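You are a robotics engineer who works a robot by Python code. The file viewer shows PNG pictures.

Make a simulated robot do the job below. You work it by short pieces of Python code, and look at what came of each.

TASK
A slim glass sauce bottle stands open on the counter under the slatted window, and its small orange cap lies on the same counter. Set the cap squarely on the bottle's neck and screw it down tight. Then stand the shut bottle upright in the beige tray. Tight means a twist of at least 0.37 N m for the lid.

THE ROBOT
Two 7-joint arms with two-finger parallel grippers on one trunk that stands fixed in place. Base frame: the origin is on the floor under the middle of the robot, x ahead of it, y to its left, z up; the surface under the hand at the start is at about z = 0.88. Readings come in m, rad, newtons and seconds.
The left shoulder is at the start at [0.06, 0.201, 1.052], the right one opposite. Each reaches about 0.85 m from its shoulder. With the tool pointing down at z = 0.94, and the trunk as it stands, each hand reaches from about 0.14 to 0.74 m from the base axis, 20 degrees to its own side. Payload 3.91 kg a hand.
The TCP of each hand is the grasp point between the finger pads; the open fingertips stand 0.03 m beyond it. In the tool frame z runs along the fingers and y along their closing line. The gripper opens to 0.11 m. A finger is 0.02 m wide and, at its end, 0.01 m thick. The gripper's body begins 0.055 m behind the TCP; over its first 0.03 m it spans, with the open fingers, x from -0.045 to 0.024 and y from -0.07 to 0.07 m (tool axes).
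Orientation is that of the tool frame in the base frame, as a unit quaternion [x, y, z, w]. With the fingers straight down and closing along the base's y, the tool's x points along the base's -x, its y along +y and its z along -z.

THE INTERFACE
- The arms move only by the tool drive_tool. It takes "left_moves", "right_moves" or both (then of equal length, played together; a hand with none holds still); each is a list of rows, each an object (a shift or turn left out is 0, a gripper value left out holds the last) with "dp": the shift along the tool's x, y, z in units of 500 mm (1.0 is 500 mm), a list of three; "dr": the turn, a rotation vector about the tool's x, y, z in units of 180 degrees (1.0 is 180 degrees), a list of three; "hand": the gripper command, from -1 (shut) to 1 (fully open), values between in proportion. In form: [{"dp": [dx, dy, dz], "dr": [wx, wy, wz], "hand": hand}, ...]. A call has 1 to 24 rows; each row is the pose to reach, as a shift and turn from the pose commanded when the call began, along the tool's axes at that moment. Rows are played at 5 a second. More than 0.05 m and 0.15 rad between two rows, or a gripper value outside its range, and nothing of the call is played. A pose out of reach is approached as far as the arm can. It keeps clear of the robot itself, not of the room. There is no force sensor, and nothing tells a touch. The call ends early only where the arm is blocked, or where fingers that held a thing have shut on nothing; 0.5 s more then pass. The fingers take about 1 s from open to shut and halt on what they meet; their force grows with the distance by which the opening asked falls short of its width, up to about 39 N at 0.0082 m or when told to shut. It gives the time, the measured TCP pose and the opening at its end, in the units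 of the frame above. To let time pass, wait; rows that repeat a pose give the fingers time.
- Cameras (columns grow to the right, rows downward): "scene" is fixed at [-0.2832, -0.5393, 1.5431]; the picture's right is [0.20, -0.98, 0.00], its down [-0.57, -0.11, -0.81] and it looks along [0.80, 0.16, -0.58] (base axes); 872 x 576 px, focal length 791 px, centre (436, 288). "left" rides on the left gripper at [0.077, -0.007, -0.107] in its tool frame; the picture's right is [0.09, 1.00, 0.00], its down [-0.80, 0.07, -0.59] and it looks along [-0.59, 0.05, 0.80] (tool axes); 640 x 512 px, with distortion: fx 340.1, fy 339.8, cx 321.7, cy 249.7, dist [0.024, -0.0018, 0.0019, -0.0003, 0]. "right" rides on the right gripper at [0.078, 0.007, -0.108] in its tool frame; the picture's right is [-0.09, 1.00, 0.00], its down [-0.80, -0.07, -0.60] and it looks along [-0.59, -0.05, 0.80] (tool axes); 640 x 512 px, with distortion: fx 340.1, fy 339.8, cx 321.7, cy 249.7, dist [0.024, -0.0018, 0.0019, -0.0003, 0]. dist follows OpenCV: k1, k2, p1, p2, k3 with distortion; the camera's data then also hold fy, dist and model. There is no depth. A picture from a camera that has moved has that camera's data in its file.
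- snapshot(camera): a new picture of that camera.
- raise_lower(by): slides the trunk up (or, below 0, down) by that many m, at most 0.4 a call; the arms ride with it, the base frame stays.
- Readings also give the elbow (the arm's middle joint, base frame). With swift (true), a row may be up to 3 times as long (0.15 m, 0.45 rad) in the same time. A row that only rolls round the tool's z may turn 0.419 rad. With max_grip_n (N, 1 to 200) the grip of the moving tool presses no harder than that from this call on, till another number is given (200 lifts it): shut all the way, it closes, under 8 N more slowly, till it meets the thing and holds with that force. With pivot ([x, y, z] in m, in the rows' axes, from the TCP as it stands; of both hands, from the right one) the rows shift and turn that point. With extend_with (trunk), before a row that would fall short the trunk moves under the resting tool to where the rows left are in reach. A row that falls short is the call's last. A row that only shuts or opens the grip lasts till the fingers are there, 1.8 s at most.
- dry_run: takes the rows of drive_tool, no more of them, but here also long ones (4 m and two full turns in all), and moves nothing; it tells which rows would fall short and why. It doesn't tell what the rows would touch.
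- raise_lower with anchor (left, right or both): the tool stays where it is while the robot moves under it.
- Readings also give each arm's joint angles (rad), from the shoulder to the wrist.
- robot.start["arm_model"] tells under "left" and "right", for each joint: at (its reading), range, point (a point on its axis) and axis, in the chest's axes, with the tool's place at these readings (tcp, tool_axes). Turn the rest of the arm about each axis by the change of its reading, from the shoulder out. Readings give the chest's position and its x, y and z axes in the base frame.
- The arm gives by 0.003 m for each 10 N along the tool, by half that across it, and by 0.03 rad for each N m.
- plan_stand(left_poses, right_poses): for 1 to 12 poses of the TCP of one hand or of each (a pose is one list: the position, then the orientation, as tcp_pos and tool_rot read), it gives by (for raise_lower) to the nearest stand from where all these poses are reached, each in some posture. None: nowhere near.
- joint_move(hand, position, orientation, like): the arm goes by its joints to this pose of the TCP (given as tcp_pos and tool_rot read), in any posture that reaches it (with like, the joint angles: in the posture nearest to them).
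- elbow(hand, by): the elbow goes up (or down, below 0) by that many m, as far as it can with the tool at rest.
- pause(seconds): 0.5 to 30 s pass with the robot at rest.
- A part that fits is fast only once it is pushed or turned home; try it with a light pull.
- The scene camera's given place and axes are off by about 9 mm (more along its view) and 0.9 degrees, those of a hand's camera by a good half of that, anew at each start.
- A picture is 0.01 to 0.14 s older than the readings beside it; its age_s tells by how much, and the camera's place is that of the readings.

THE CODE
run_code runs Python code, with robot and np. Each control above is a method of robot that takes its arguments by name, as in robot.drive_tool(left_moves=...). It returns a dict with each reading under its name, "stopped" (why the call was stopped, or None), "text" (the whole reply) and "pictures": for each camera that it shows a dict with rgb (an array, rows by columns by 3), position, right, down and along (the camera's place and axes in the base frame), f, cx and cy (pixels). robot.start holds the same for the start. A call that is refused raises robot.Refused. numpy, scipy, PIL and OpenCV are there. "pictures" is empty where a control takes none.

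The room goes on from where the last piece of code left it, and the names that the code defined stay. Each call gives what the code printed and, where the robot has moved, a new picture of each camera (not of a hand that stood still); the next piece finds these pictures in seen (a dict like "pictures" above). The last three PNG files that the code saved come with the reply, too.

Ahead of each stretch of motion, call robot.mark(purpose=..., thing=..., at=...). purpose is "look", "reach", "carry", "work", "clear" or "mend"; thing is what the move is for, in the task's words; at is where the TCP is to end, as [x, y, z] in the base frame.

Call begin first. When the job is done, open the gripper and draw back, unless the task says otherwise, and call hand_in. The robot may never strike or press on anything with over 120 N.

Request:
begin()

```text
The code runs in /workdir/runs/start0.
time: 0.0
left_tcp_pos: [0.377, -0.0255, 1.2699]
left_tool_rot: [0.0, 1.0, 0.001, -0.001]
left_opening: 0.1099
left_joint angles: [-0.932, 0.513, -0.159, 0.977, -0.178, 1.902, 0.747]
left_elbow: [0.1592, 0.178, 1.3727]
right_tcp_pos: [0.3031, -0.4604, 1.1991]
right_tool_rot: [0.001, 1.0, 0.001, -0.001]
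right_opening: 0.1101
right_joint angles: [0.642, -0.094, 0.155, 1.388, -0.295, 1.672, -0.541]
right_elbow: [0.0361, -0.2985, 1.3739]
trunk travel left (down, up): [-0.496, 0.094]
chest position: [0.0013, -0.0007, 1.052]
chest axes: [[1.0, 0.0, -0.0011], [0.0, 1.0, 0.001], [0.0011, -0.001, 1.0]]
at 0 s; pictures: scene, right, left
```

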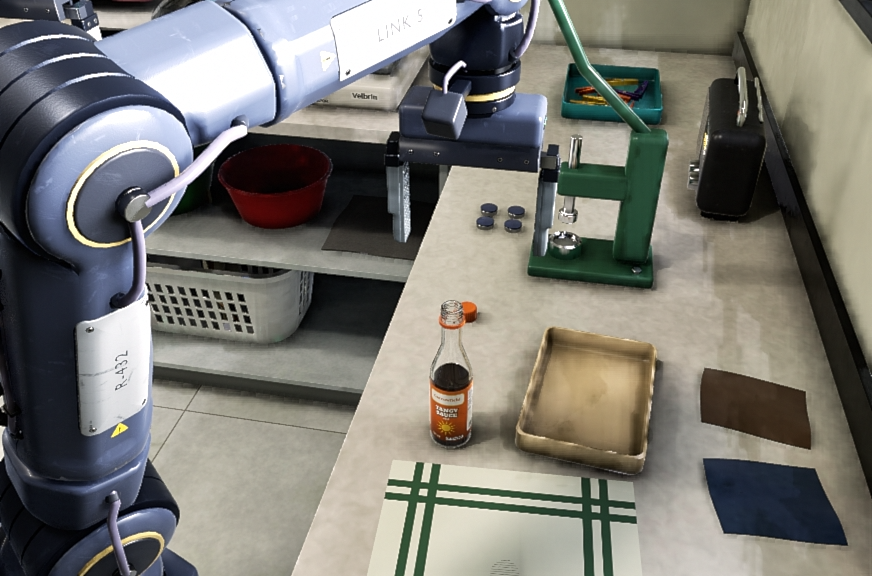

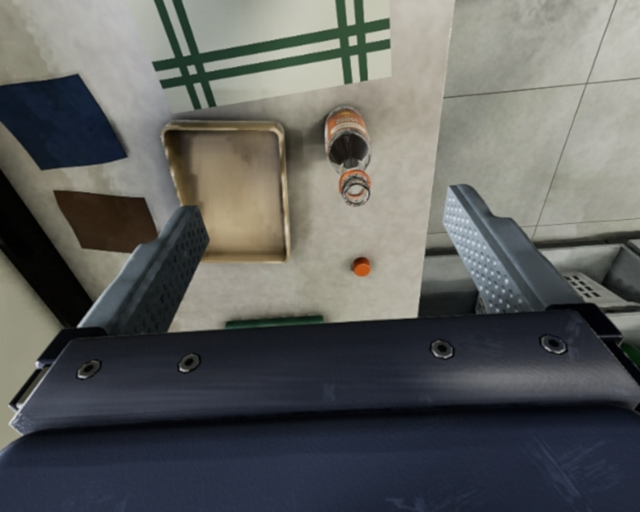

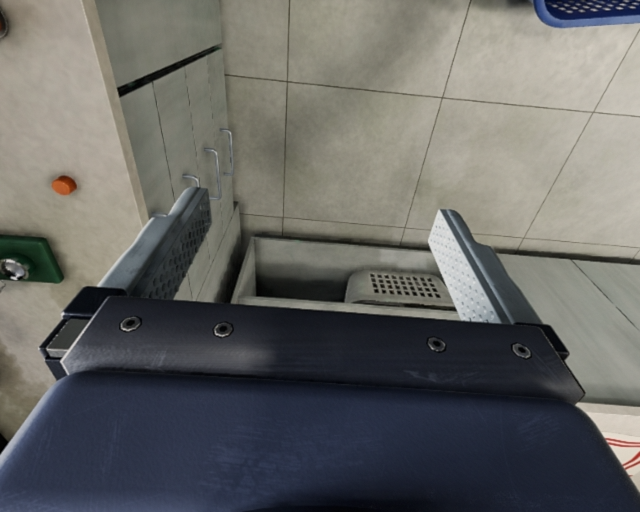

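```python
s=robot.start
print(s.keys())
print(s['text'])
print(s['arm_model'])
from PIL import Image
for k,p in s['pictures'].items():
    print(k,{a:(b if a!='rgb' else b.shape) for a,b in p.items()})
    Image.fromarray(p['rgb']).save(f'{k}0.png')
import os;print(os.getcwd(),os.listdir('.'))
def crop(p,box,sc,name):
    im=Image.fromarray(p['rgb']).crop(box); im=im.resize((im.width*sc,im.height*sc),Image.BICUBIC); im.save(name)
P=s['pictures']
crop(P['scene'],(400,280,520,460),6,'a.png')
crop(P['right'],(300,90,420,290),6,'b.png')
crop(P['left'],(30,150,110,220),10,'c.png')
```

```text
dict_keys(['stopped', 'text', 'time', 'left_tcp_pos', 'left_tool_rot', 'left_opening', 'left_joint angles', 'left_elbow', 'right_tcp_pos', 'right_tool_rot', 'right_opening', 'right_joint angles', 'right_elbow', 'trunk travel left (down, up)', 'chest position', 'chest axes', 'pictures', 'arm_model'])
time: 0.0
left_tcp_pos: [0.377, -0.0255, 1.2699]
left_tool_rot: [0.0, 1.0, 0.001, -0.001]
left_opening: 0.1099
left_joint angles: [-0.932, 0.513, -0.159, 0.977, -0.178, 1.902, 0.747]
left_elbow: [0.1592, 0.178, 1.3727]
right_tcp_pos: [0.3031, -0.4604, 1.1991]
right_tool_rot: [0.001, 1.0, 0.001, -0.001]
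right_opening: 0.1101
right_joint angles: [0.642, -0.094, 0.155, 1.388, -0.295, 1.672, -0.541]
right_elbow: [0.0361, -0.2985, 1.3739]
trunk travel left (down, up): [-0.496, 0.094]
chest position: [0.0013, -0.0007, 1.052]
chest axes: [[1.0, 0.0, -0.0011], [0.0, 1.0, 0.001], [0.0011, -0.001, 1.0]]
{'left': {'at': [-0.93218, 0.51348, -0.15865, 0.97738, -0.17733, 1.90189, 0.74683], 'range': [[-2.25147, 2.25147], [-1.46608, 2.05949], [-2.56563, 2.56563], [0.03491, 2.6529], [-2.86234, 2.86234], [-2.00713, 2.00713], [-3.00197, 3.00197]], 'point': [[0.059, 0.1471, -0.151], [0.0588, 0.2025, 0.0001], [0.0884, 0.1953, 0.0968], [0.1574, 0.1785, 0.3225], [0.2267, 0.1144, 0.3551], [0.3738, -0.0218, 0.4243], [0.3739, -0.0219, 0.3543]], 'axis': [[-0.001, 0.3439, 0.939], [0.8032, 0.5597, -0.2041], [-0.2917, 0.0708, -0.9539], [0.711, 0.6831, -0.1667], [-0.6936, 0.6422, -0.3264], [0.6794, 0.7337, 0.0], [-0.0011, 0.001, 1.0]], 'slides': [False, False, False, False, False, False, False], 'tcp': [0.374, -0.022, 0.2193], 'tool_axes': [[-1.0, 0.0001, -0.0011], [0.0001, 1.0, -0.001], [0.0011, -0.001, -1.0]]}, 'right': {'at': [0.64211, -0.09338, 0.15568, 1.38823, -0.29496, 1.67255, -0.5414], 'range': [[-2.25147, 2.25147], [-1.46608, 2.05949], [-2.56563, 2.56563], [0.03491, 2.6529], [-2.86234, 2.86234], [-2.00713, 2.00713], [-3.00197, 3.00197]], 'point': [[0.059, -0.1453, -0.1507], [0.0588, -0.2003, 0.0005], [0.0511, -0.2295, 0.0973], [0.0332, -0.2977, 0.3232], [0.1183, -0.3489, 0.3335], [0.2991, -0.4577, 0.3553], [0.2992, -0.4577, 0.2853]], 'axis': [[0.001, 0.3419, -0.9397], [0.5987, 0.7525, 0.2745], [-0.0758, -0.2879, 0.9547], [0.4678, 0.8353, 0.2891], [0.8522, -0.5129, 0.1031], [0.5157, 0.8568, -0.0001], [0.0012, -0.0009, -1.0]], 'slides': [False, False, False, False, False, False, False], 'tcp':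 [0.2994, -0.4579, 0.1503], 'tool_axes': [[-1.0, 0.0004, -0.0012], [0.0004, 1.0, -0.0009], [0.0012, -0.0009, -1.0]]}}
scene {'position': array([-0.2832, -0.5393,  1.5431]), 'right': array([ 0.1981, -0.9802,  0.    ]), 'down': array([-0.5688, -0.1149, -0.8144]), 'along': array([ 0.7983,  0.1613, -0.5803]), 'f': 791.3, 'cx': 436.0, 'cy': 288.0, 'age_s': 0.012, 'rgb': (576, 872, 3)}
right {'position': array([ 0.2228, -0.4533,  1.3099]), 'right': array([0.089, 0.996, 0.   ]), 'down': array([ 0.8017, -0.0717,  0.5934]), 'along': array([ 0.591 , -0.0528, -0.8049]), 'f': 340.1, 'cx': 321.7, 'cy': 249.7, 'fy': 339.8, 'dist': array([ 0.024 , -0.0018,  0.0019, -0.0003,  0.    ]), 'model': 'radial', 'age_s': 0.015, 'rgb': (512, 640, 3)}
left {'position': array([ 0.3003, -0.0324,  1.3782]), 'right': array([-8.740e-02,  9.961e-01,  3.000e-04]), 'down': array([0.802 , 0.0702, 0.5933]), 'along': array([ 0.591 ,  0.0521, -0.805 ]), 'f': 340.1, 'cx': 321.7, 'cy': 249.7, 'fy': 339.8, 'dist': array([ 0.024 , -0.0018,  0.0019, -0.0003,  0.    ]), 'model': 'radial', 'age_s': 0.022, 'rgb': (512, 640, 3)}
/workdir/runs/start0 ['now.json', '.link', 'left0.png', '.new', '.mark', '.shown', 'right0.png', 'scene0.png', 'printed.txt', 'pics']
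at 0 s; pictures: a.png, b.png, c.png
```

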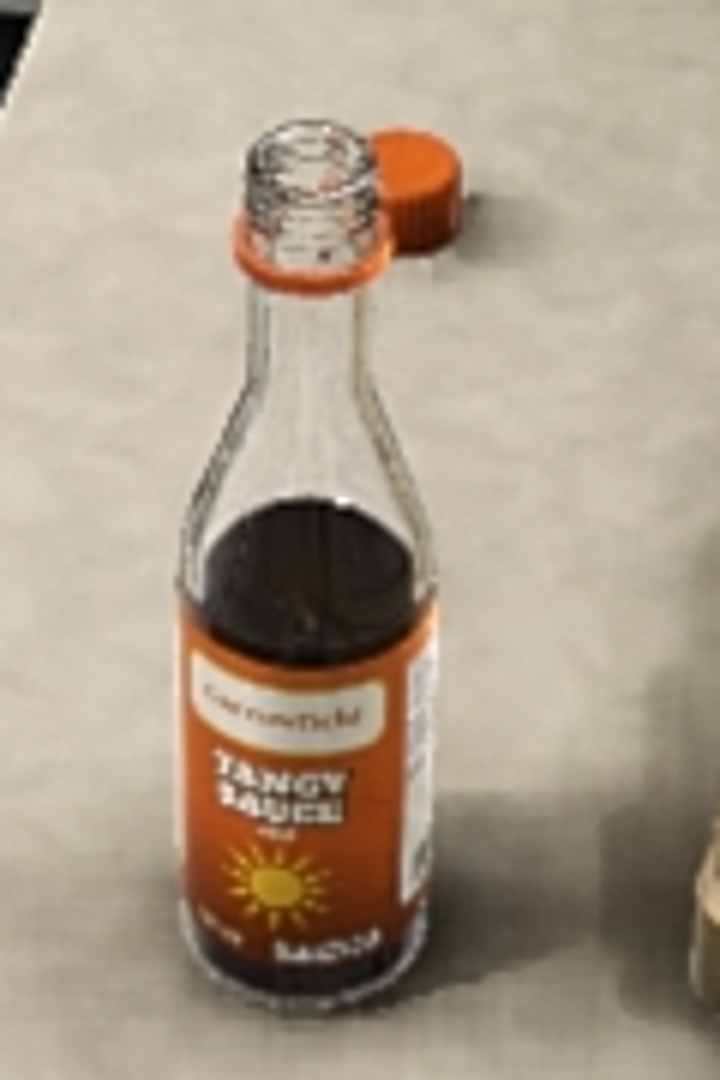

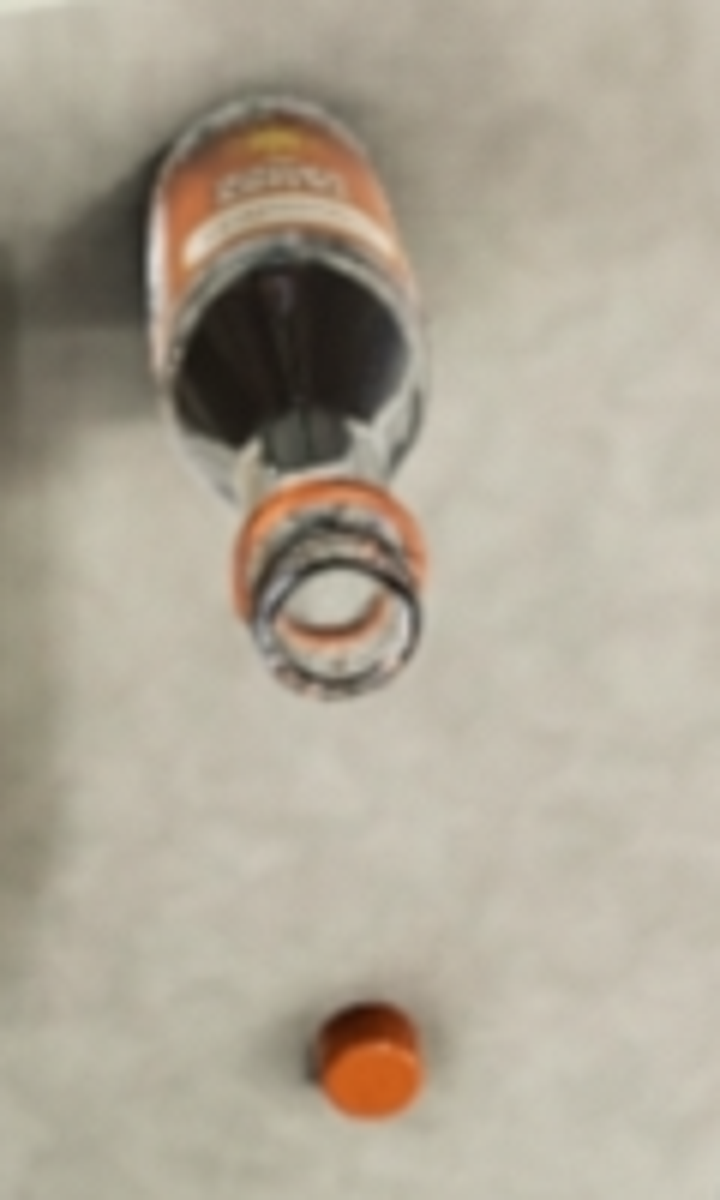

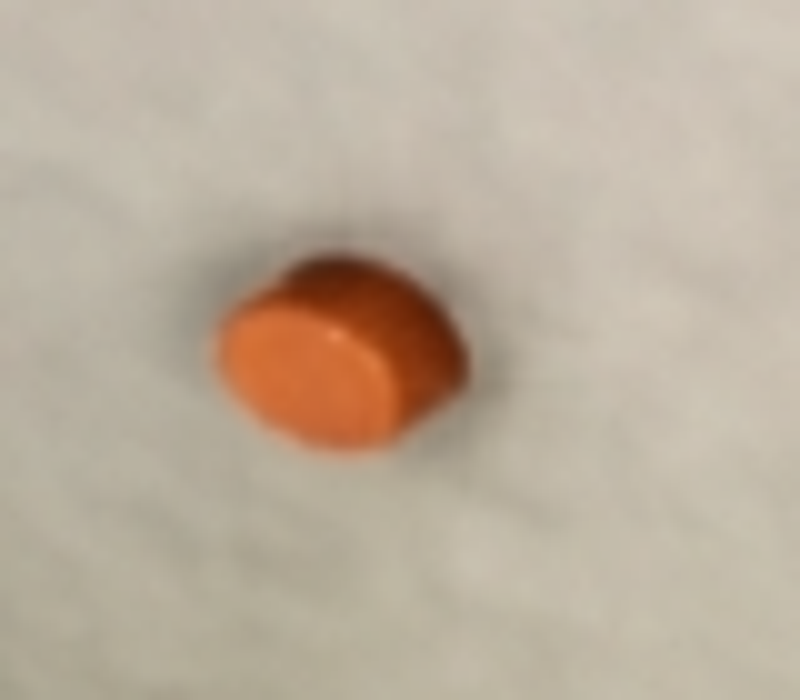

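```python
import cv2
from scipy.spatial.transform import Rotation as Rot
def ray(p,u,v):
    if 'dist' in p:
        K=np.array([[p['f'],0,p['cx']],[0,p['fy'],p['cy']],[0,0,1]])
        x,y=cv2.undistortPoints(np.array([[[u,v]]],float),K,np.array(p['dist']))[0,0]
    else:
        x=(u-p['cx'])/p['f'];y=(v-p['cy'])/p['f']
    d=x*np.array(p['right'])+y*np.array(p['down'])+np.array(p['along'])
    return np.array(p['position']),d/np.linalg.norm(d)
def proj(p,X):
    X=np.atleast_2d(X)-p['position']
    c=np.stack([X@p['right'],X@p['down'],X@p['along']],1)
    if 'dist' in p:
        K=np.array([[p['f'],0,p['cx']],[0,p['fy'],p['cy']],[0,0,1]])
        return cv2.projectPoints(c,np.zeros(3),np.zeros(3),K,np.array(p['dist']))[0][:,0]
    return np.stack([p['f']*c[:,0]/c[:,2]+p['cx'],p['f']*c[:,1]/c[:,2]+p['cy']],1)
def tri(rays):
    A=np.zeros((3,3));b=np.zeros(3)
    for o,d in rays:
        M=np.eye(3)-np.outer(d,d);A+=M;b+=M@o
    X=np.linalg.solve(A,b)
    return X,[np.linalg.norm(np.cross(X-o,d)) for o,d in rays]
def onz(p,u,v,z):
    o,d=ray(p,u,v);return o+d*(z-o[2])/d[2]
np.set_printoptions(precision=4,suppress=True)
S,R0,L0=P['scene'],P['right'],P['left']
capr=[ray(S,400+411/6,280+163/6),ray(R0,300+372/6,90+1080/6),ray(L0,30+31.0,150+37.8)]
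print('cap top',tri(capr),tri(capr[1:]),tri(capr[:2]))
m=[ray(S,400+311/6,280+161/6),ray(R0,300+336/6,90+627/6)]
print('mouth',tri(m))
# tray
for a,b in [((549,327),(288,262)),((657,344),(186,258)),((644,460),(161,122)),((515,432),(284,123))]:
    print(tri([ray(S,*a),ray(R0,*b)]))
for a,b in [((392,460),(391,76)),((703,458),(127,156)),((815,467),(43,170)),((847,544),(-20,88)),((721,534),(78,73)),((704,367),(156,240)),((811,449),(53,190)),((700,420),(144,197))]:
    print(a,tri([ray(S,*a),ray(R0,*b)]))
```

```text
cap top (array([ 0.5751, -0.4151,  0.8917]), [np.float64(0.004210024368462409), np.float64(0.005107209695169655), np.float64(0.0020760658465353624)]) (array([ 0.5789, -0.4193,  0.8852]), [np.float64(0.001814783610992144), np.float64(0.0018147836109921865)]) (array([ 0.5658, -0.4169,  0.9018]), [np.float64(0.004286635604302009), np.float64(0.004286635604302023)])
mouth (array([ 0.351 , -0.4324,  1.0618]), [np.float64(0.004731267951254838), np.float64(0.004731267951254808)])
(array([ 0.5264, -0.5268,  0.9171]), [np.float64(0.004096598735389715), np.float64(0.004096598735389723)])
(array([ 0.4824, -0.6553,  0.9472]), [np.float64(0.0045639340583058545), np.float64(0.004563934058306036)])
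(array([ 0.3176, -0.6404,  0.918 ]), [np.float64(0.001092018432482254), np.float64(0.0010920184324821746)])
(array([ 0.3303, -0.504 ,  0.9182]), [np.float64(0.0013079857087969506), np.float64(0.0013079857087968012)])
(392, 460) (array([ 0.301 , -0.376 ,  0.8764]), [np.float64(0.004574057888523519), np.float64(0.0045740578885235675)])
(703, 458) (array([ 0.3598, -0.7089,  0.892 ]), [np.float64(0.002621314724605761), np.float64(0.0026213147246058623)])
(815, 467) (array([ 0.3702, -0.8253,  0.8908]), [np.float64(0.0010056272859484056), np.float64(0.0010056272859485654)])
(847, 544) (array([ 0.2726, -0.8381,  0.8904]), [np.float64(0.0010498664086700975), np.float64(0.0010498664086699703)])
(721, 534) (array([ 0.2653, -0.7221,  0.8875]), [np.float64(0.004297358856972685), np.float64(0.004297358856972602)])
(704, 367) (array([ 0.473 , -0.7081,  0.9216]), [np.float64(0.0027980175014766196), np.float64(0.0027980175014766487)])
(811, 449) (array([ 0.397 , -0.8263,  0.8919]), [np.float64(0.0020905979681254826), np.float64(0.0020905979681255615)])
(700, 420) (array([ 0.4155, -0.7087,  0.8955]), [np.float64(0.0026334022909466977), np.float64(0.0026334022909467476)])
at 0 s; pictures: none, as the robot has not moved
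```

```python
from scipy.optimize import least_squares
AM=s['arm_model']
def fk(hand,q,chest=np.array([0.0013,-0.0007,1.052])):
    m=AM[hand];R=np.eye(3);t=np.zeros(3);pts=[]
    for i in range(7):
        a=np.array(m['axis'][i]);a/=np.linalg.norm(a);p=np.array(m['point'][i])
        pts.append(R@p+t+chest)
        Ri=Rot.from_rotvec(a*(q[i]-m['at'][i])).as_matrix()
        t=R@(p-Ri@p)+t;R=R@Ri
    return R@np.array(m['tcp'])+t+chest,R@np.array(m['tool_axes']).T,np.array(pts)
def ik(hand,pos,Rm,q0,w=0.01,chest=np.array([0.0013,-0.0007,1.052])):
    rg=np.array(AM[hand]['range'])
    def f(q):
        p,R,_=fk(hand,q,chest)
        return np.r_[p-pos,0.3*Rot.from_matrix(R@Rm.T).as_rotvec(),w*0.1*(q-q0)]
    r=least_squares(f,np.clip(q0,rg[:,0]+1e-3,rg[:,1]-1e-3),bounds=(rg[:,0],rg[:,1]))
    return r.x,np.linalg.norm(r.fun[:6])
def Rdown(az):
    a=np.radians(az);x=np.array([np.cos(a),np.sin(a),0]);z=np.array([0,0,-1.]);return np.stack([x,np.cross(z,x),z],1)
def Rside(az,pitch=0):
    a=np.radians(az);t=np.radians(pitch)
    h=np.array([np.cos(a),np.sin(a),0]);up=np.array([0,0,1.])
    z=h*np.cos(t)-up*np.sin(t);x=up*np.cos(t)+h*np.sin(t);return np.stack([x,np.cross(z,x),z],1)
print('edge',onz(S,450,168,.88),onz(S,293,575,.88),onz(R0,453,0,.88),onz(R0,420,310,.88))
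print('press',onz(S,528,275,.88),onz(S,653,288,.88),onz(R0,322,316,.88),onz(L0,47,238,.88),onz(L0,63,280,.88))
for uv in [(645,130),(590,75),(550,0),(575,137)]:
    o,d=ray(S,*uv);print(uv,o+d*(0.71-o[0])/d[0])
print('bottle base',onz(S,400+305/6,280+1015/6,.88),onz(R0,300+270/6,90+92/6,.88))
o,d=ray(S,400+308/6,280+585/6);print('shoulder',o+d*(0.351-o[0])/d[0])
print('tray',[onz(R0,*b,.915) for b in [(288,262),(161,122),(284,123)]],[onz(S,*b,.915) for b in [(549,327),(657,344),(644,460),(515,432)]])
qL=np.array(s['left_joint angles']);qR=np.array(s['right_joint angles'])
for az in (-45,-60,-75,-90):
  for pt in (0,15):
    q,e=ik('left',np.array([0.351,-0.432,0.945]),Rside(az,pt),qL+np.array([0,0,0,0,0,-1.5,2]))
    print(az,pt,q,round(e,4),fk('left',q)[2][3])
for pos,az in [([0.575,-0.418,0.913],180),([0.575,-0.418,0.913],225),([0.351,-0.432,1.085],180),([0.351,-0.432,1.085],310),([0.42,-0.58,1.085],180)]:
    q,e=ik('right',np.array(pos),Rdown(az),qR);print(pos,az,q,round(e,4),fk('right',q)[2][3])
```

```text
edge [ 1.0059 -0.305   0.88  ] [ 0.138  -0.3146  0.88  ] [ 0.2374 -0.3214  0.88  ] [ 0.6885 -0.3173  0.88  ]
press [ 0.6884 -0.4817  0.88  ] [ 0.6911 -0.6621  0.88  ] [ 0.6888 -0.4944  0.88  ] [ 0.6817 -0.4805  0.88  ] [ 0.7804 -0.4878  0.88  ]
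(645, 130) [ 0.71   -0.6162  1.1128]
(590, 75) [ 0.71   -0.5378  1.1808]
(550, 0) [ 0.71   -0.4798  1.2704]
(575, 137) [ 0.71   -0.5277  1.0949]
bottle base [ 0.3266 -0.4331  0.88  ] [ 0.3274 -0.4347  0.88  ]
shoulder [ 0.351  -0.4281  0.9651]
tray [array([ 0.5309, -0.5309,  0.915 ]), array([ 0.3188, -0.643 ,  0.915 ]), array([ 0.3316, -0.5057,  0.915 ])] [array([ 0.5252, -0.5234,  0.915 ]), array([ 0.5176, -0.658 ,  0.915 ]), array([ 0.3195, -0.6399,  0.915 ]), array([ 0.3329, -0.5026,  0.915 ])]
-45 0 [-1.2775  1.503  -0.0589  1.2814  0.5922 -0.9895  2.7376] 0.0 [ 0.1574 -0.0935  1.1847]
-45 15 [-1.3582  1.4041 -0.1795  1.2926  0.847  -0.6234  2.6289] 0.0 [ 0.1302 -0.0849  1.2169]
-60 0 [-1.0939  1.4579  0.0407  1.3625  0.1075 -0.9516  2.8837] 0.0 [ 0.2141 -0.0653  1.1906]
-60 15 [-1.1779  1.3495 -0.0595  1.3708  0.2507 -0.5868  2.885 ] 0.0 [ 0.1861 -0.0588  1.2266]
-75 0 [-0.8647  1.4584  0.2006  1.3489 -0.4105 -0.8455  2.9925] 0.0 [ 0.2778 -0.0252  1.1758]
-75 15 [-0.8852  1.3526  0.2173  1.3576 -0.3075 -0.4925  2.9432] 0.0 [ 0.2688 -0.0129  1.2089]
-90 0 [-0.4142  1.6858  0.8296  1.2405 -1.2447 -0.3901  3.002 ] 0.0001 [0.3674 0.0615 1.0625]
-90 15 [-0.4489  1.5908  0.8649  1.253  -0.6726 -0.0736  2.5146] 0.0 [0.3644 0.0617 1.0966]
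[0.575, -0.418, 0.913] 180 [ 0.3824  0.8273  0.0876  1.0505 -0.4282  1.1832 -0.1791] 0.0 [ 0.2908 -0.3666  1.236 ]
[0.575, -0.418, 0.913] 225 [ 0.4475  0.8347  0.2199  1.0506 -0.5328  1.2075 -0.9144] 0.0 [ 0.2857 -0.3806  1.2289]
[0.351, -0.432, 1.085] 180 [ 0.6114  0.0342  0.1805  1.6525 -0.3333  1.3193 -0.3698] 0.0 [ 0.0692 -0.3228  1.3677]
[0.351, -0.432, 1.085] 310 [ 0.6522  0.0347  0.2224  1.6522 -0.3349  1.3198 -2.6376] 0.0 [ 0.0691 -0.3233  1.3675]
[0.42, -0.58, 1.085] 180 [ 0.7179  0.4439  0.1153  0.9775 -0.3328  1.517  -0.6351] 0.0 [ 0.1691 -0.3952  1.3068]
at 0 s; pictures: none, as the robot has not moved
```

```python
def pose(r,h): return np.array(r[h+'_tcp_pos']),Rot.from_quat(r[h+'_tool_rot']).as_matrix()
def overlay(p,box,sc,name,polys,pts=()):
    im=np.array(Image.fromarray(p['rgb']).crop(box).resize(((box[2]-box[0])*sc,(box[3]-box[1])*sc),Image.BICUBIC))
    for X in polys:
        uv=(proj(p,np.array(X))+0.5-np.array(box[:2]))*sc-0.5
        cv2.polylines(im,[np.round(uv*16).astype(np.int32)],False,(0,255,0),1,cv2.LINE_AA,4)
    Image.fromarray(im).save(name)
def fingers(r,h):
    t,R=pose(r,h);o=r[h+'_opening']/2;out=[]
    for sg in(1,-1):
        out.append([t+R@np.array([x,sg*(o+y),z]) for x,y,z in [(-.01,0,-.03),(-.01,0,.03),(.01,0,.03),(.01,0,-.03),(.01,0,.03),(.01,.01,.03),(-.01,.01,.03),(-.01,0,.03)]])
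    return out
print(s['right_tcp_pos'],s['right_tool_rot'],s['right_joint angles'])
overlay(R0,(90,170,550,340),3,'a.png',fingers(s,'right'))
overlay(S,(370,110,590,270),5,'b.png',fingers(s,'right'))
overlay(L0,(90,170,550,340),3,'c.png',fingers(s,'left'))
```

```text
[0.3031, -0.4604, 1.1991] [0.001, 1.0, 0.001, -0.001] [0.642, -0.094, 0.155, 1.388, -0.295, 1.672, -0.541]
at 0 s; pictures: a.png, b.png, c.png
```

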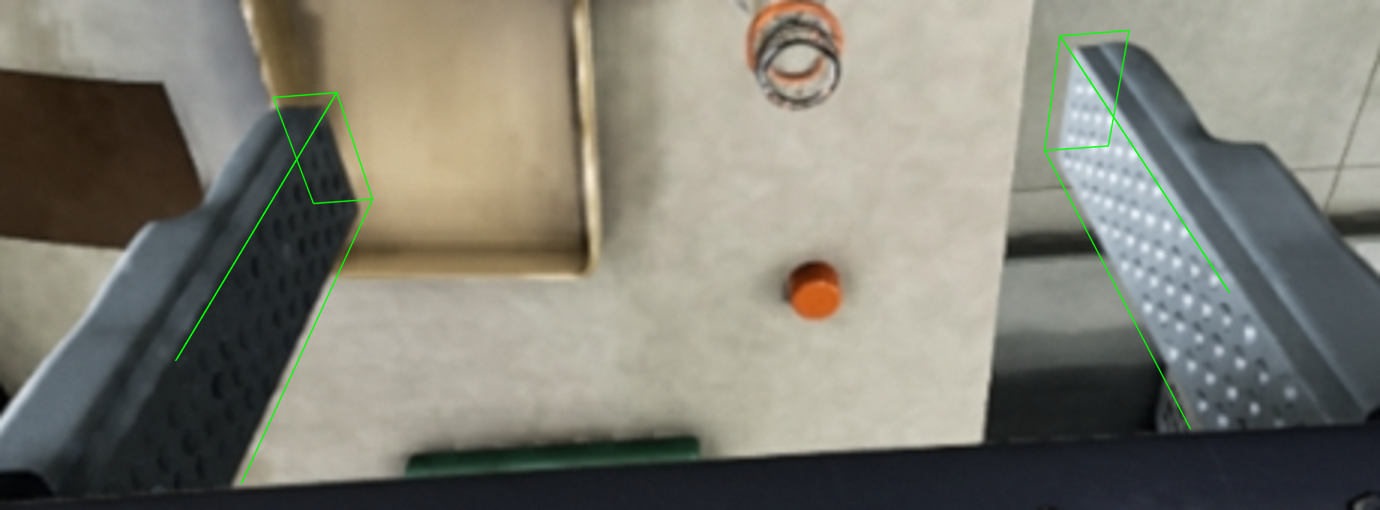

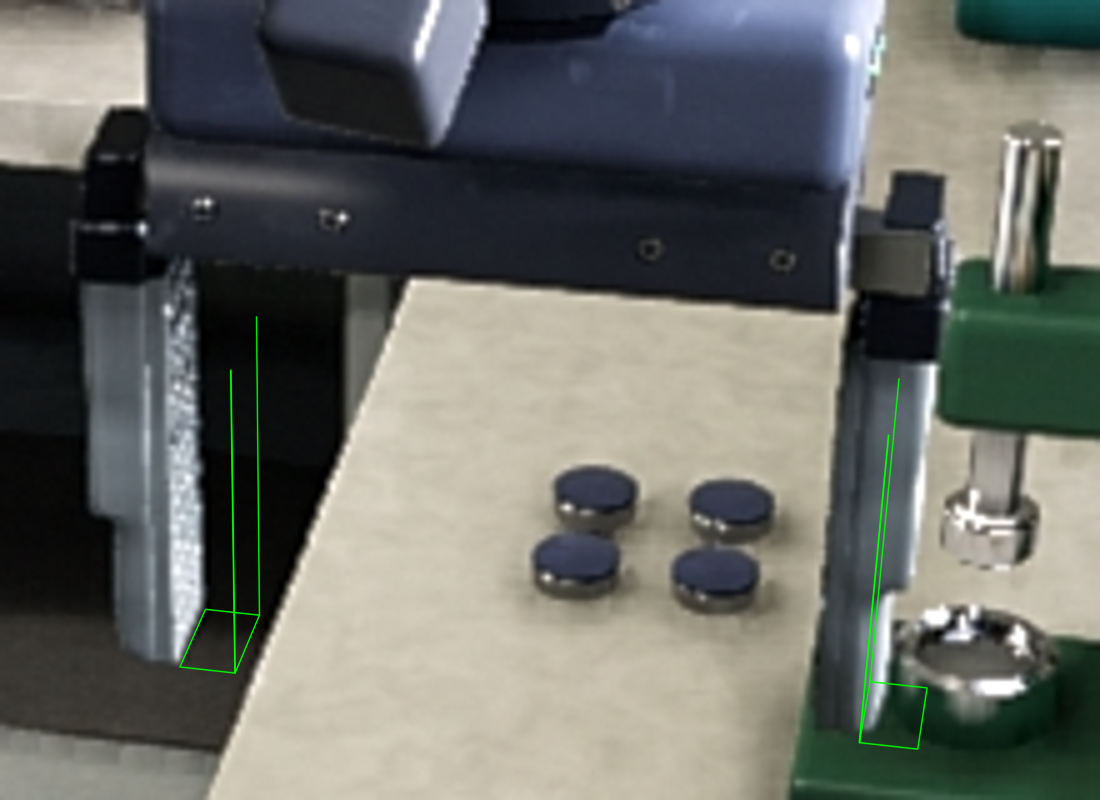

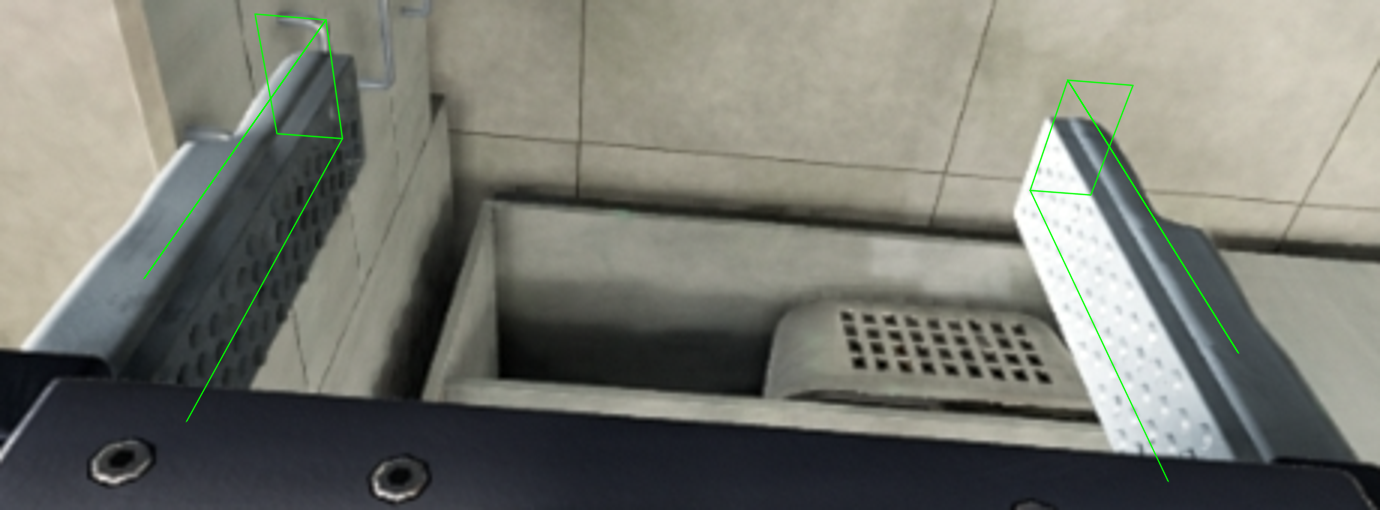

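```python
cmd={h:pose(s,h) for h in('left','right')}
last=s; LOG=[s]
def rows_for(h,poses,hands=None):
    t0,R0_=cmd[h];out=[]
    for i,(t,R) in enumerate(poses):
        r={'dp':(R0_.T@(t-t0)/0.5).tolist(),'dr':(Rot.from_matrix(R0_.T@R).as_rotvec()/np.pi).tolist()}
        if hands is not None and hands[i] is not None: r['hand']=float(hands[i])
        out.append(r)
    return out
def ease(n,a=0.25):
    v=np.minimum(1,np.minimum((np.arange(n)+.5)/(a*n),(n-np.arange(n)-.5)/(a*n)));return np.cumsum(v)/v.sum()
def bez(pts,u):
    pts=[np.array(p,float) for p in pts]
    while len(pts)>1: pts=[a*(1-u)+b*u for a,b in zip(pts,pts[1:])]
    return pts[0]
def path(h,pts,R1,n,a=0.25,start=None):
    t0,R0_=start or cmd[h];rv=Rot.from_matrix(R0_.T@R1).as_rotvec()
    return [(bez([t0]+list(pts),u),R0_@Rot.from_rotvec(rv*u).as_matrix()) for u in ease(n,a)]
def steps(h,ps):
    ps=[cmd[h]]+ps
    return max(np.linalg.norm(a[0]-b[0]) for a,b in zip(ps,ps[1:])),max(Rot.from_matrix(a[1].T@b[1]).magnitude() for a,b in zip(ps,ps[1:]))
def op(w): return w/0.11*2-1
def go(L=None,R=None,hl=None,hr=None,dry=False,**kw):
    global last
    a={}
    if L: a['left_moves']=rows_for('left',L,hl)
    if R: a['right_moves']=rows_for('right',R,hr)
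    if dry:
        print([steps(h,p) for h,p in(('left',L),('right',R)) if p]);print(robot.dry_run(**a)['text']);return
    r=robot.drive_tool(**a,**kw);last=r;LOG.append(r)
    print(r['text']);print('stopped',r['stopped'],list(r['pictures']))
    for h,p in(('left',L),('right',R)):
        if p:
            cmd[h]=p[-1];t,Rm=pose(r,h);print(h,'err',t-cmd[h][0],Rot.from_matrix(Rm@cmd[h][1].T).as_rotvec())
    return r
B=np.array([0.351,-0.433,0.94]);RL=Rside(-65,12)
pl=path('left',[[0.30,-0.2,1.05],B-0.105*RL[:,2]],RL,22,0.2)
pr=path('right',[[0.53,-0.425,1.17],[0.575,-0.418,0.975]],Rdown(225),22)
go(pl,pr,dry=True)
q=qL.copy();q2=qR.copy()
for (t,R),(t2,R2) in list(zip(pl,pr))[1::2]:
    q,e=ik('left',t,R,q);q2,e2=ik('right',t2,R2,q2);print(q,round(e,4),t,fk('left',q)[2][5],fk('right',q2)[2][3])
```

```text
[(np.float64(0.030903956624680293), 0.1293067208750914), (np.float64(0.02499487408993122), 0.047590289849381955)]
every row is in reach
[-0.9299  0.5183 -0.1579  1.0146 -0.1335  1.8559  0.8076] 0.0 [ 0.3731 -0.0345  1.2587] [ 0.3779 -0.0277  1.4635] [ 0.0436 -0.3053  1.3736]
[-0.9274  0.5006 -0.1595  1.1528 -0.0157  1.6963  0.9628] 0.0 [ 0.362  -0.0611  1.226 ] [ 0.3779 -0.0321  1.4283] [ 0.0627 -0.3185  1.3695]
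[-0.9235  0.487  -0.1619  1.3443  0.1419  1.4353  1.1307] 0.0 [ 0.3476 -0.0994  1.1809] [ 0.3739 -0.0364  1.3741] [ 0.0958 -0.3363  1.3602]
[-0.9165  0.4924 -0.1546  1.5217  0.3033  1.1519  1.2344] 0.0 [ 0.3354 -0.1369  1.1391] [ 0.3646 -0.0404  1.3176] [ 0.1318 -0.3501  1.3473]
[-0.8951  0.5233 -0.1163  1.6798  0.4992  0.8546  1.2655] 0.0 [ 0.3254 -0.1734  1.1008] [ 0.3499 -0.0463  1.2598] [ 0.1654 -0.3589  1.3322]
[-0.8187  0.5883  0.0111  1.8096  0.7696  0.5428  1.1862] 0.0 [ 0.3175 -0.2091  1.0659] [ 0.3299 -0.0561  1.2018] [ 0.1954 -0.3647  1.3155]
[-0.4525  0.773   0.5413  1.8987  0.8824  0.0775  1.1019] 0.0 [ 0.3118 -0.2438  1.0343] [ 0.3056 -0.0715  1.1452] [ 0.2213 -0.3689  1.2977]
[-0.2497  1.121   0.8996  1.9346  0.5539 -0.3966  1.3375] 0.0 [ 0.3083 -0.2777  1.0062] [ 0.2781 -0.0939  1.0918] [ 0.2433 -0.3727  1.2788]
[-0.2503  1.407   0.992   1.9074  0.2971 -0.7303  1.5337] 0.0 [ 0.3069 -0.3107  0.9814] [ 0.249  -0.124   1.0431] [ 0.2604 -0.3764  1.2608]
[-0.2862  1.5713  1.0201  1.8513  0.1527 -0.9101  1.6513] 0.0 [ 0.3073 -0.3327  0.9665] [ 0.2293 -0.149   1.0135] [ 0.2694 -0.379   1.2494]
[-0.3019  1.6216  1.0287  1.8259  0.1096 -0.9629  1.6884] 0.0 [ 0.3076 -0.3399  0.9618] [ 0.2228 -0.1582  1.0044] [ 0.2723 -0.3799  1.2455]
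at 0 s; pictures: scene
```

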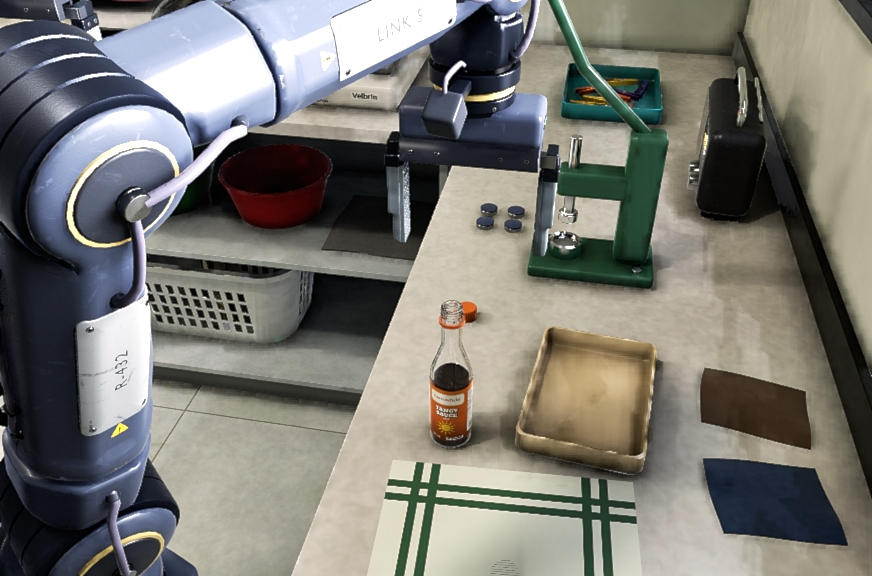

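```python
robot.mark(purpose='reach',thing='orange cap (right hand) and sauce bottle (left hand)',at=[0.575,-0.418,0.975])
r1=go(pl,pr,hr=[None]*12+[op(0.06)]*10)
```

```text
time: 5.9
left_tcp_pos: [0.3066, -0.339, 0.9619]
left_tool_rot: [0.654, -0.419, 0.532, 0.336]
left_opening: 0.1099
left_joint angles: [-0.209, 1.799, 1.196, 1.843, 0.106, -1.0, 1.415]
left_elbow: [0.3853, 0.1108, 1.0057]
right_tcp_pos: [0.5735, -0.4172, 0.9779]
right_tool_rot: [-0.383, 0.924, 0.0, 0.002]
right_opening: 0.0603
right_joint angles: [0.456, 0.75, 0.326, 1.011, -0.572, 1.353, -0.897]
right_elbow: [0.2681, -0.3821, 1.2501]
left joints allow a turn about the tool's z of: [5.061, -1.92]
right joints allow a turn about the tool's z of: [4.189, -2.269]
trunk travel left (down, up): [-0.496, 0.094]
chest position: [0.0021, -0.0014, 1.0513]
chest axes: [[1.0, 0.0, -0.0022], [0.0, 1.0, 0.0015], [0.0022, -0.0015, 1.0]]
stopped None []
left err [-0.001   0.0009  0.0001] [ 0.0023 -0.0059  0.    ]
right err [-0.0015  0.0008  0.0029] [ 0.0015 -0.0037  0.0005]
at 6 s; pictures: scene, right, left
```

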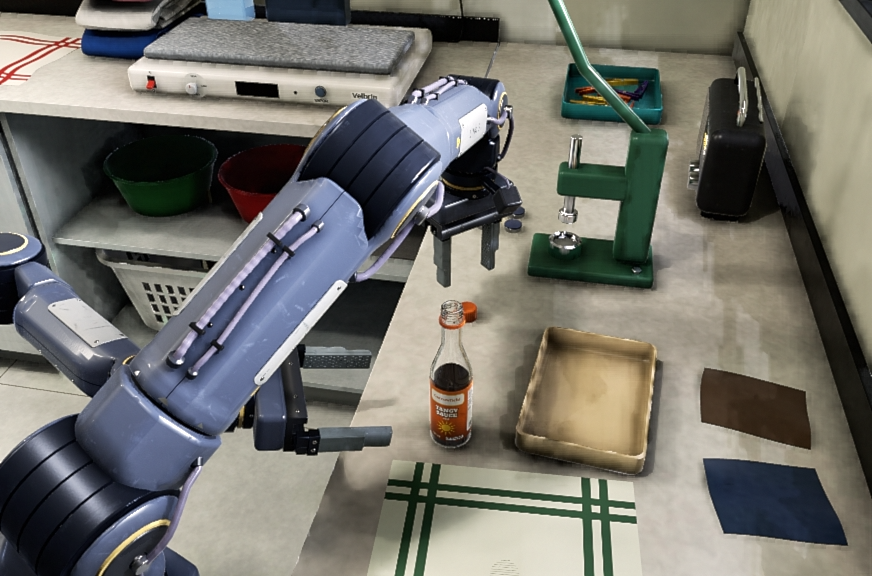

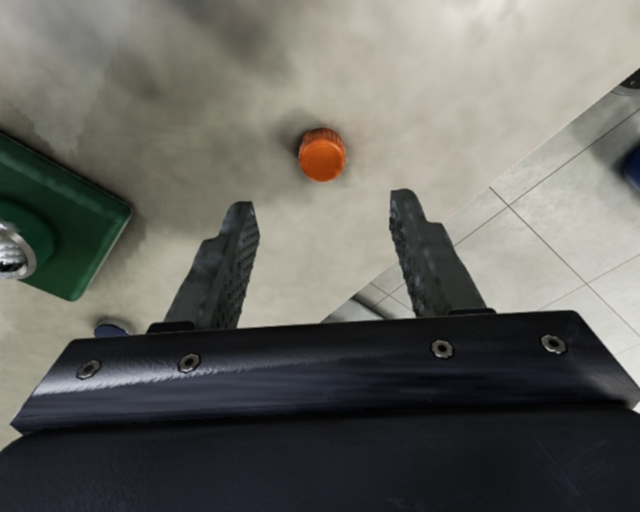

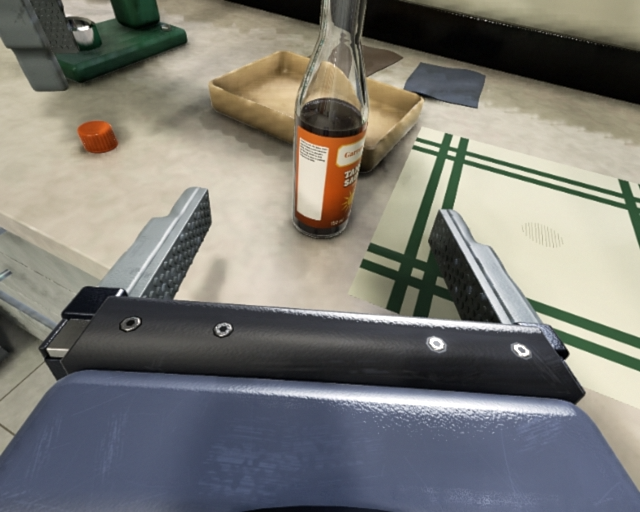

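```python
P1=dict(seen);S1,R1,L1=P1['scene'],P1['right'],P1['left']
for r,PP in((s,P),(r1,P1)):
  for h in('left','right'):
    t,R=pose(r,h);p=PP[h];print(h,R.T@(p['position']-t),R.T@p['right'],R.T@p['along'])
    ca=np.array(r['chest axes']).T
    tt,RR,_=fk(h,r[h+'_joint angles'],np.zeros(3));print('  fk-read',ca@tt+r['chest position']-t)
def grid(p,box,sc,name,step=10):
    im=np.array(Image.fromarray(p['rgb']).crop(box).resize(((box[2]-box[0])*sc,(box[3]-box[1])*sc),Image.BICUBIC))
    Image.fromarray(im).save(name)
crop(R1,(200,110,450,260),6,'a.png')
crop(S1,(290,220,510,480),5,'b.png')
crop(L1,(340,110,640,350),4,'c.png')
```

```text
left [ 0.0769 -0.0067 -0.1082] [0.0874 0.9961 0.0019] [-0.5926  0.0505  0.8039]
  fk-read [-0.0013  0.0029  0.0012]
right [ 0.0805  0.0072 -0.1106] [-0.087   0.9962  0.0018] [-0.5927 -0.0532  0.8036]
  fk-read [-0.0024  0.0014  0.0026]
left [ 0.0791 -0.0068 -0.1073] [ 0.0883  0.9961 -0.001 ] [-0.5931  0.0535  0.8034]
  fk-read [-0.0013  0.0014  0.0023]
right [ 0.0779  0.007  -0.1075] [-0.0889  0.9961 -0.0004] [-0.5939 -0.0527  0.8028]
  fk-read [-0.001   0.0017  0.0001]
at 6 s; pictures: a.png, b.png, c.png
```

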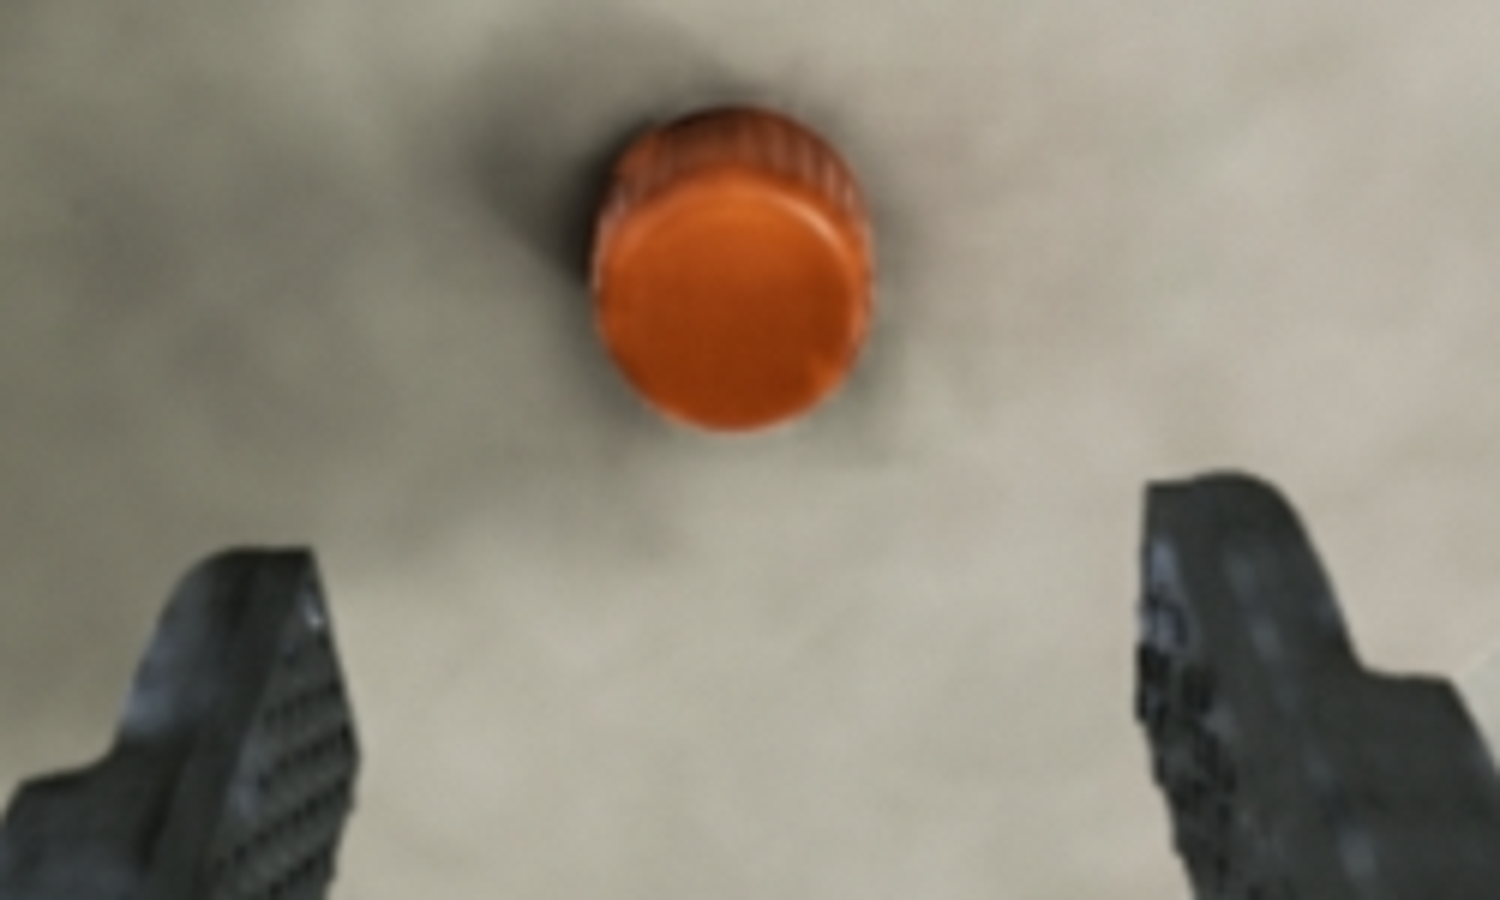

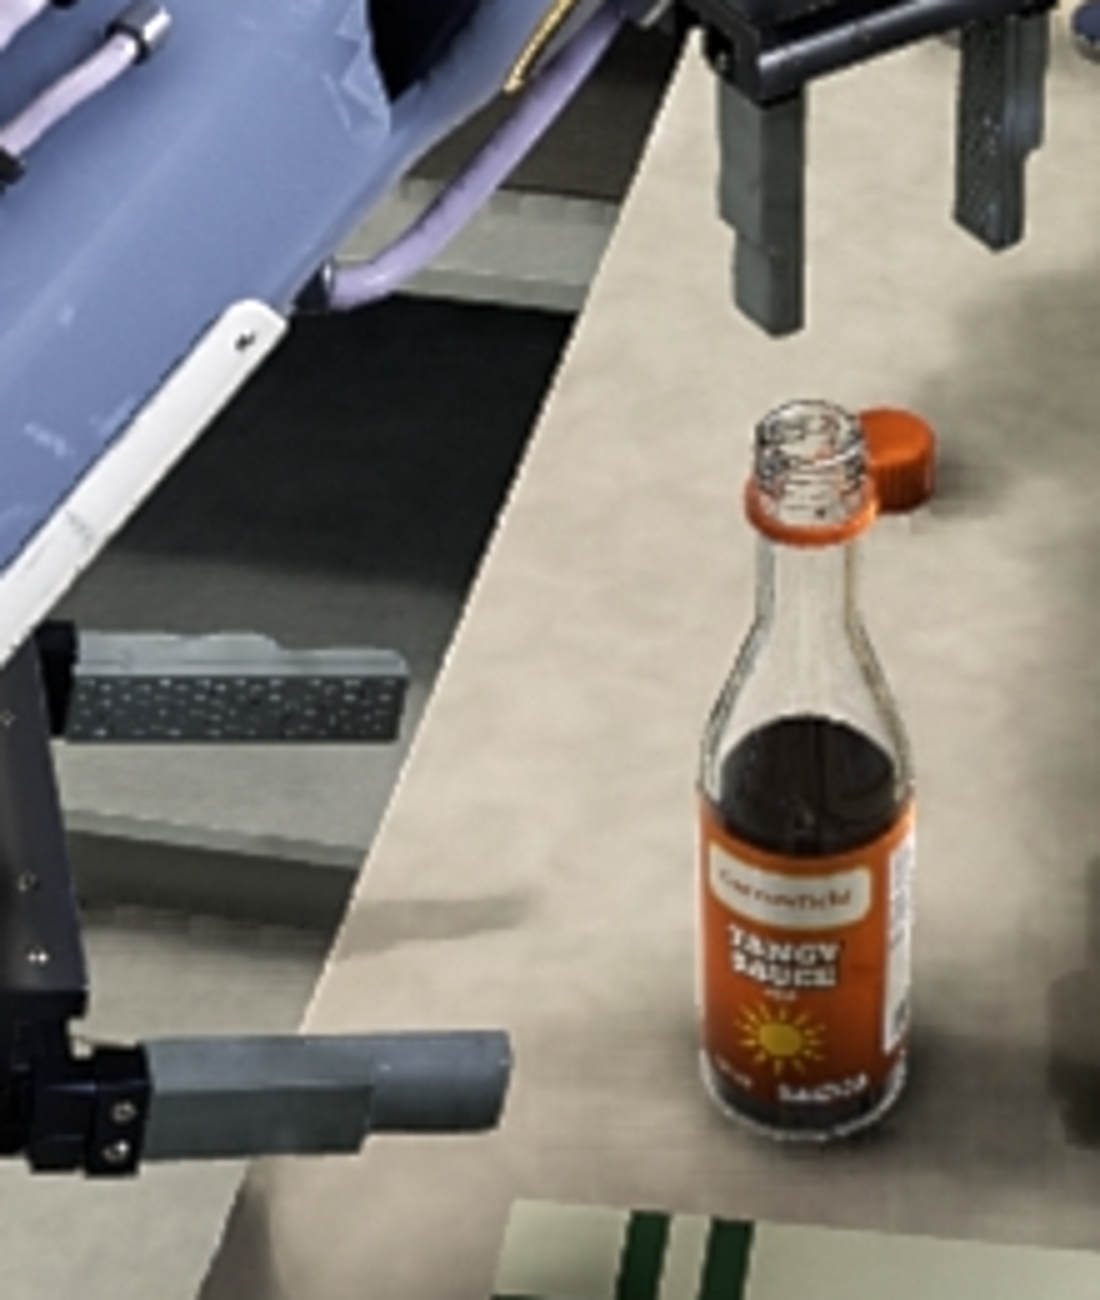

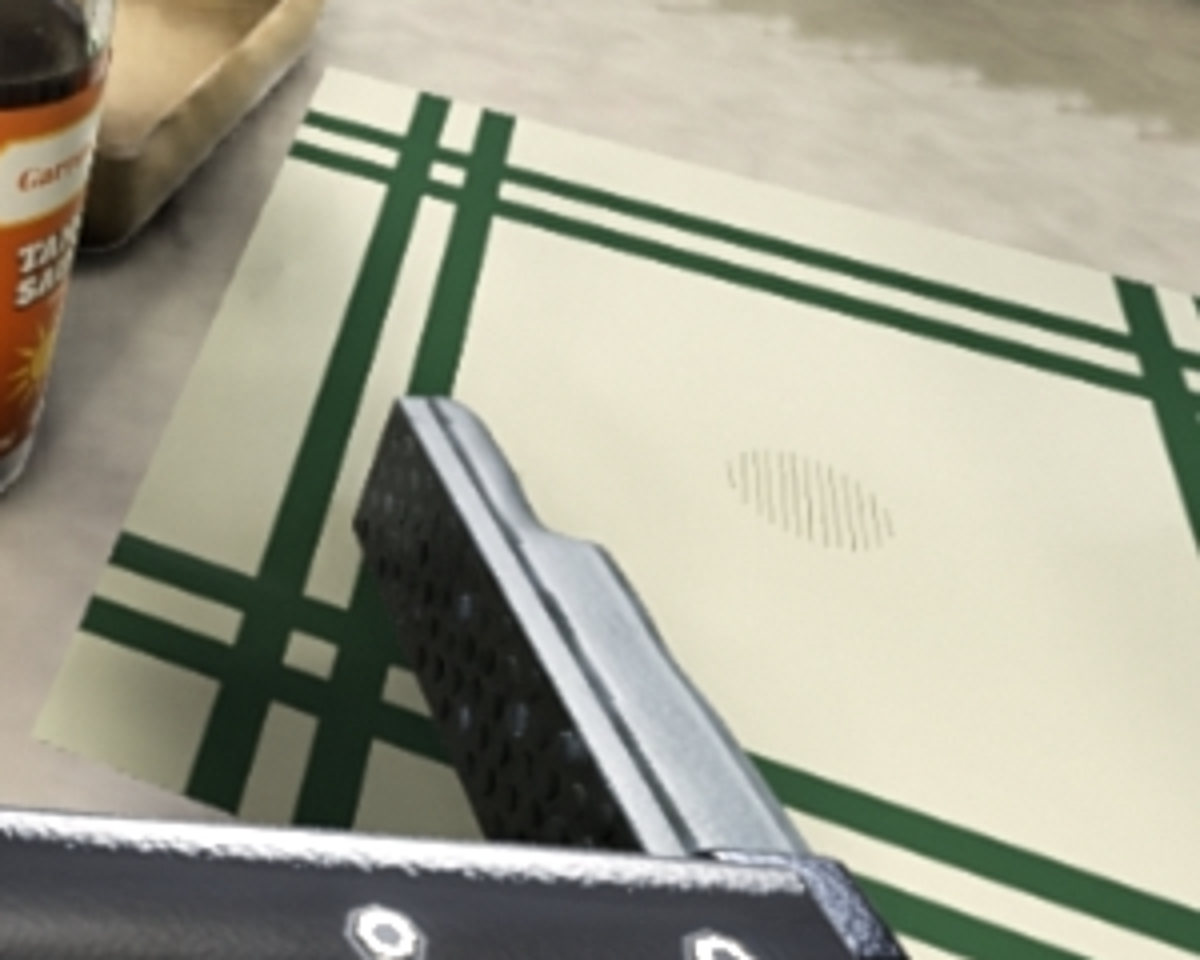

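```python
crop(S1,(370,440,670,576),5,'a.png')
crop(R0,(130,0,460,130),5,'b.png')
crop(L1,(10,0,260,250),5,'c.png')
```

```text
at 6 s; pictures: a.png, b.png, c.png
```

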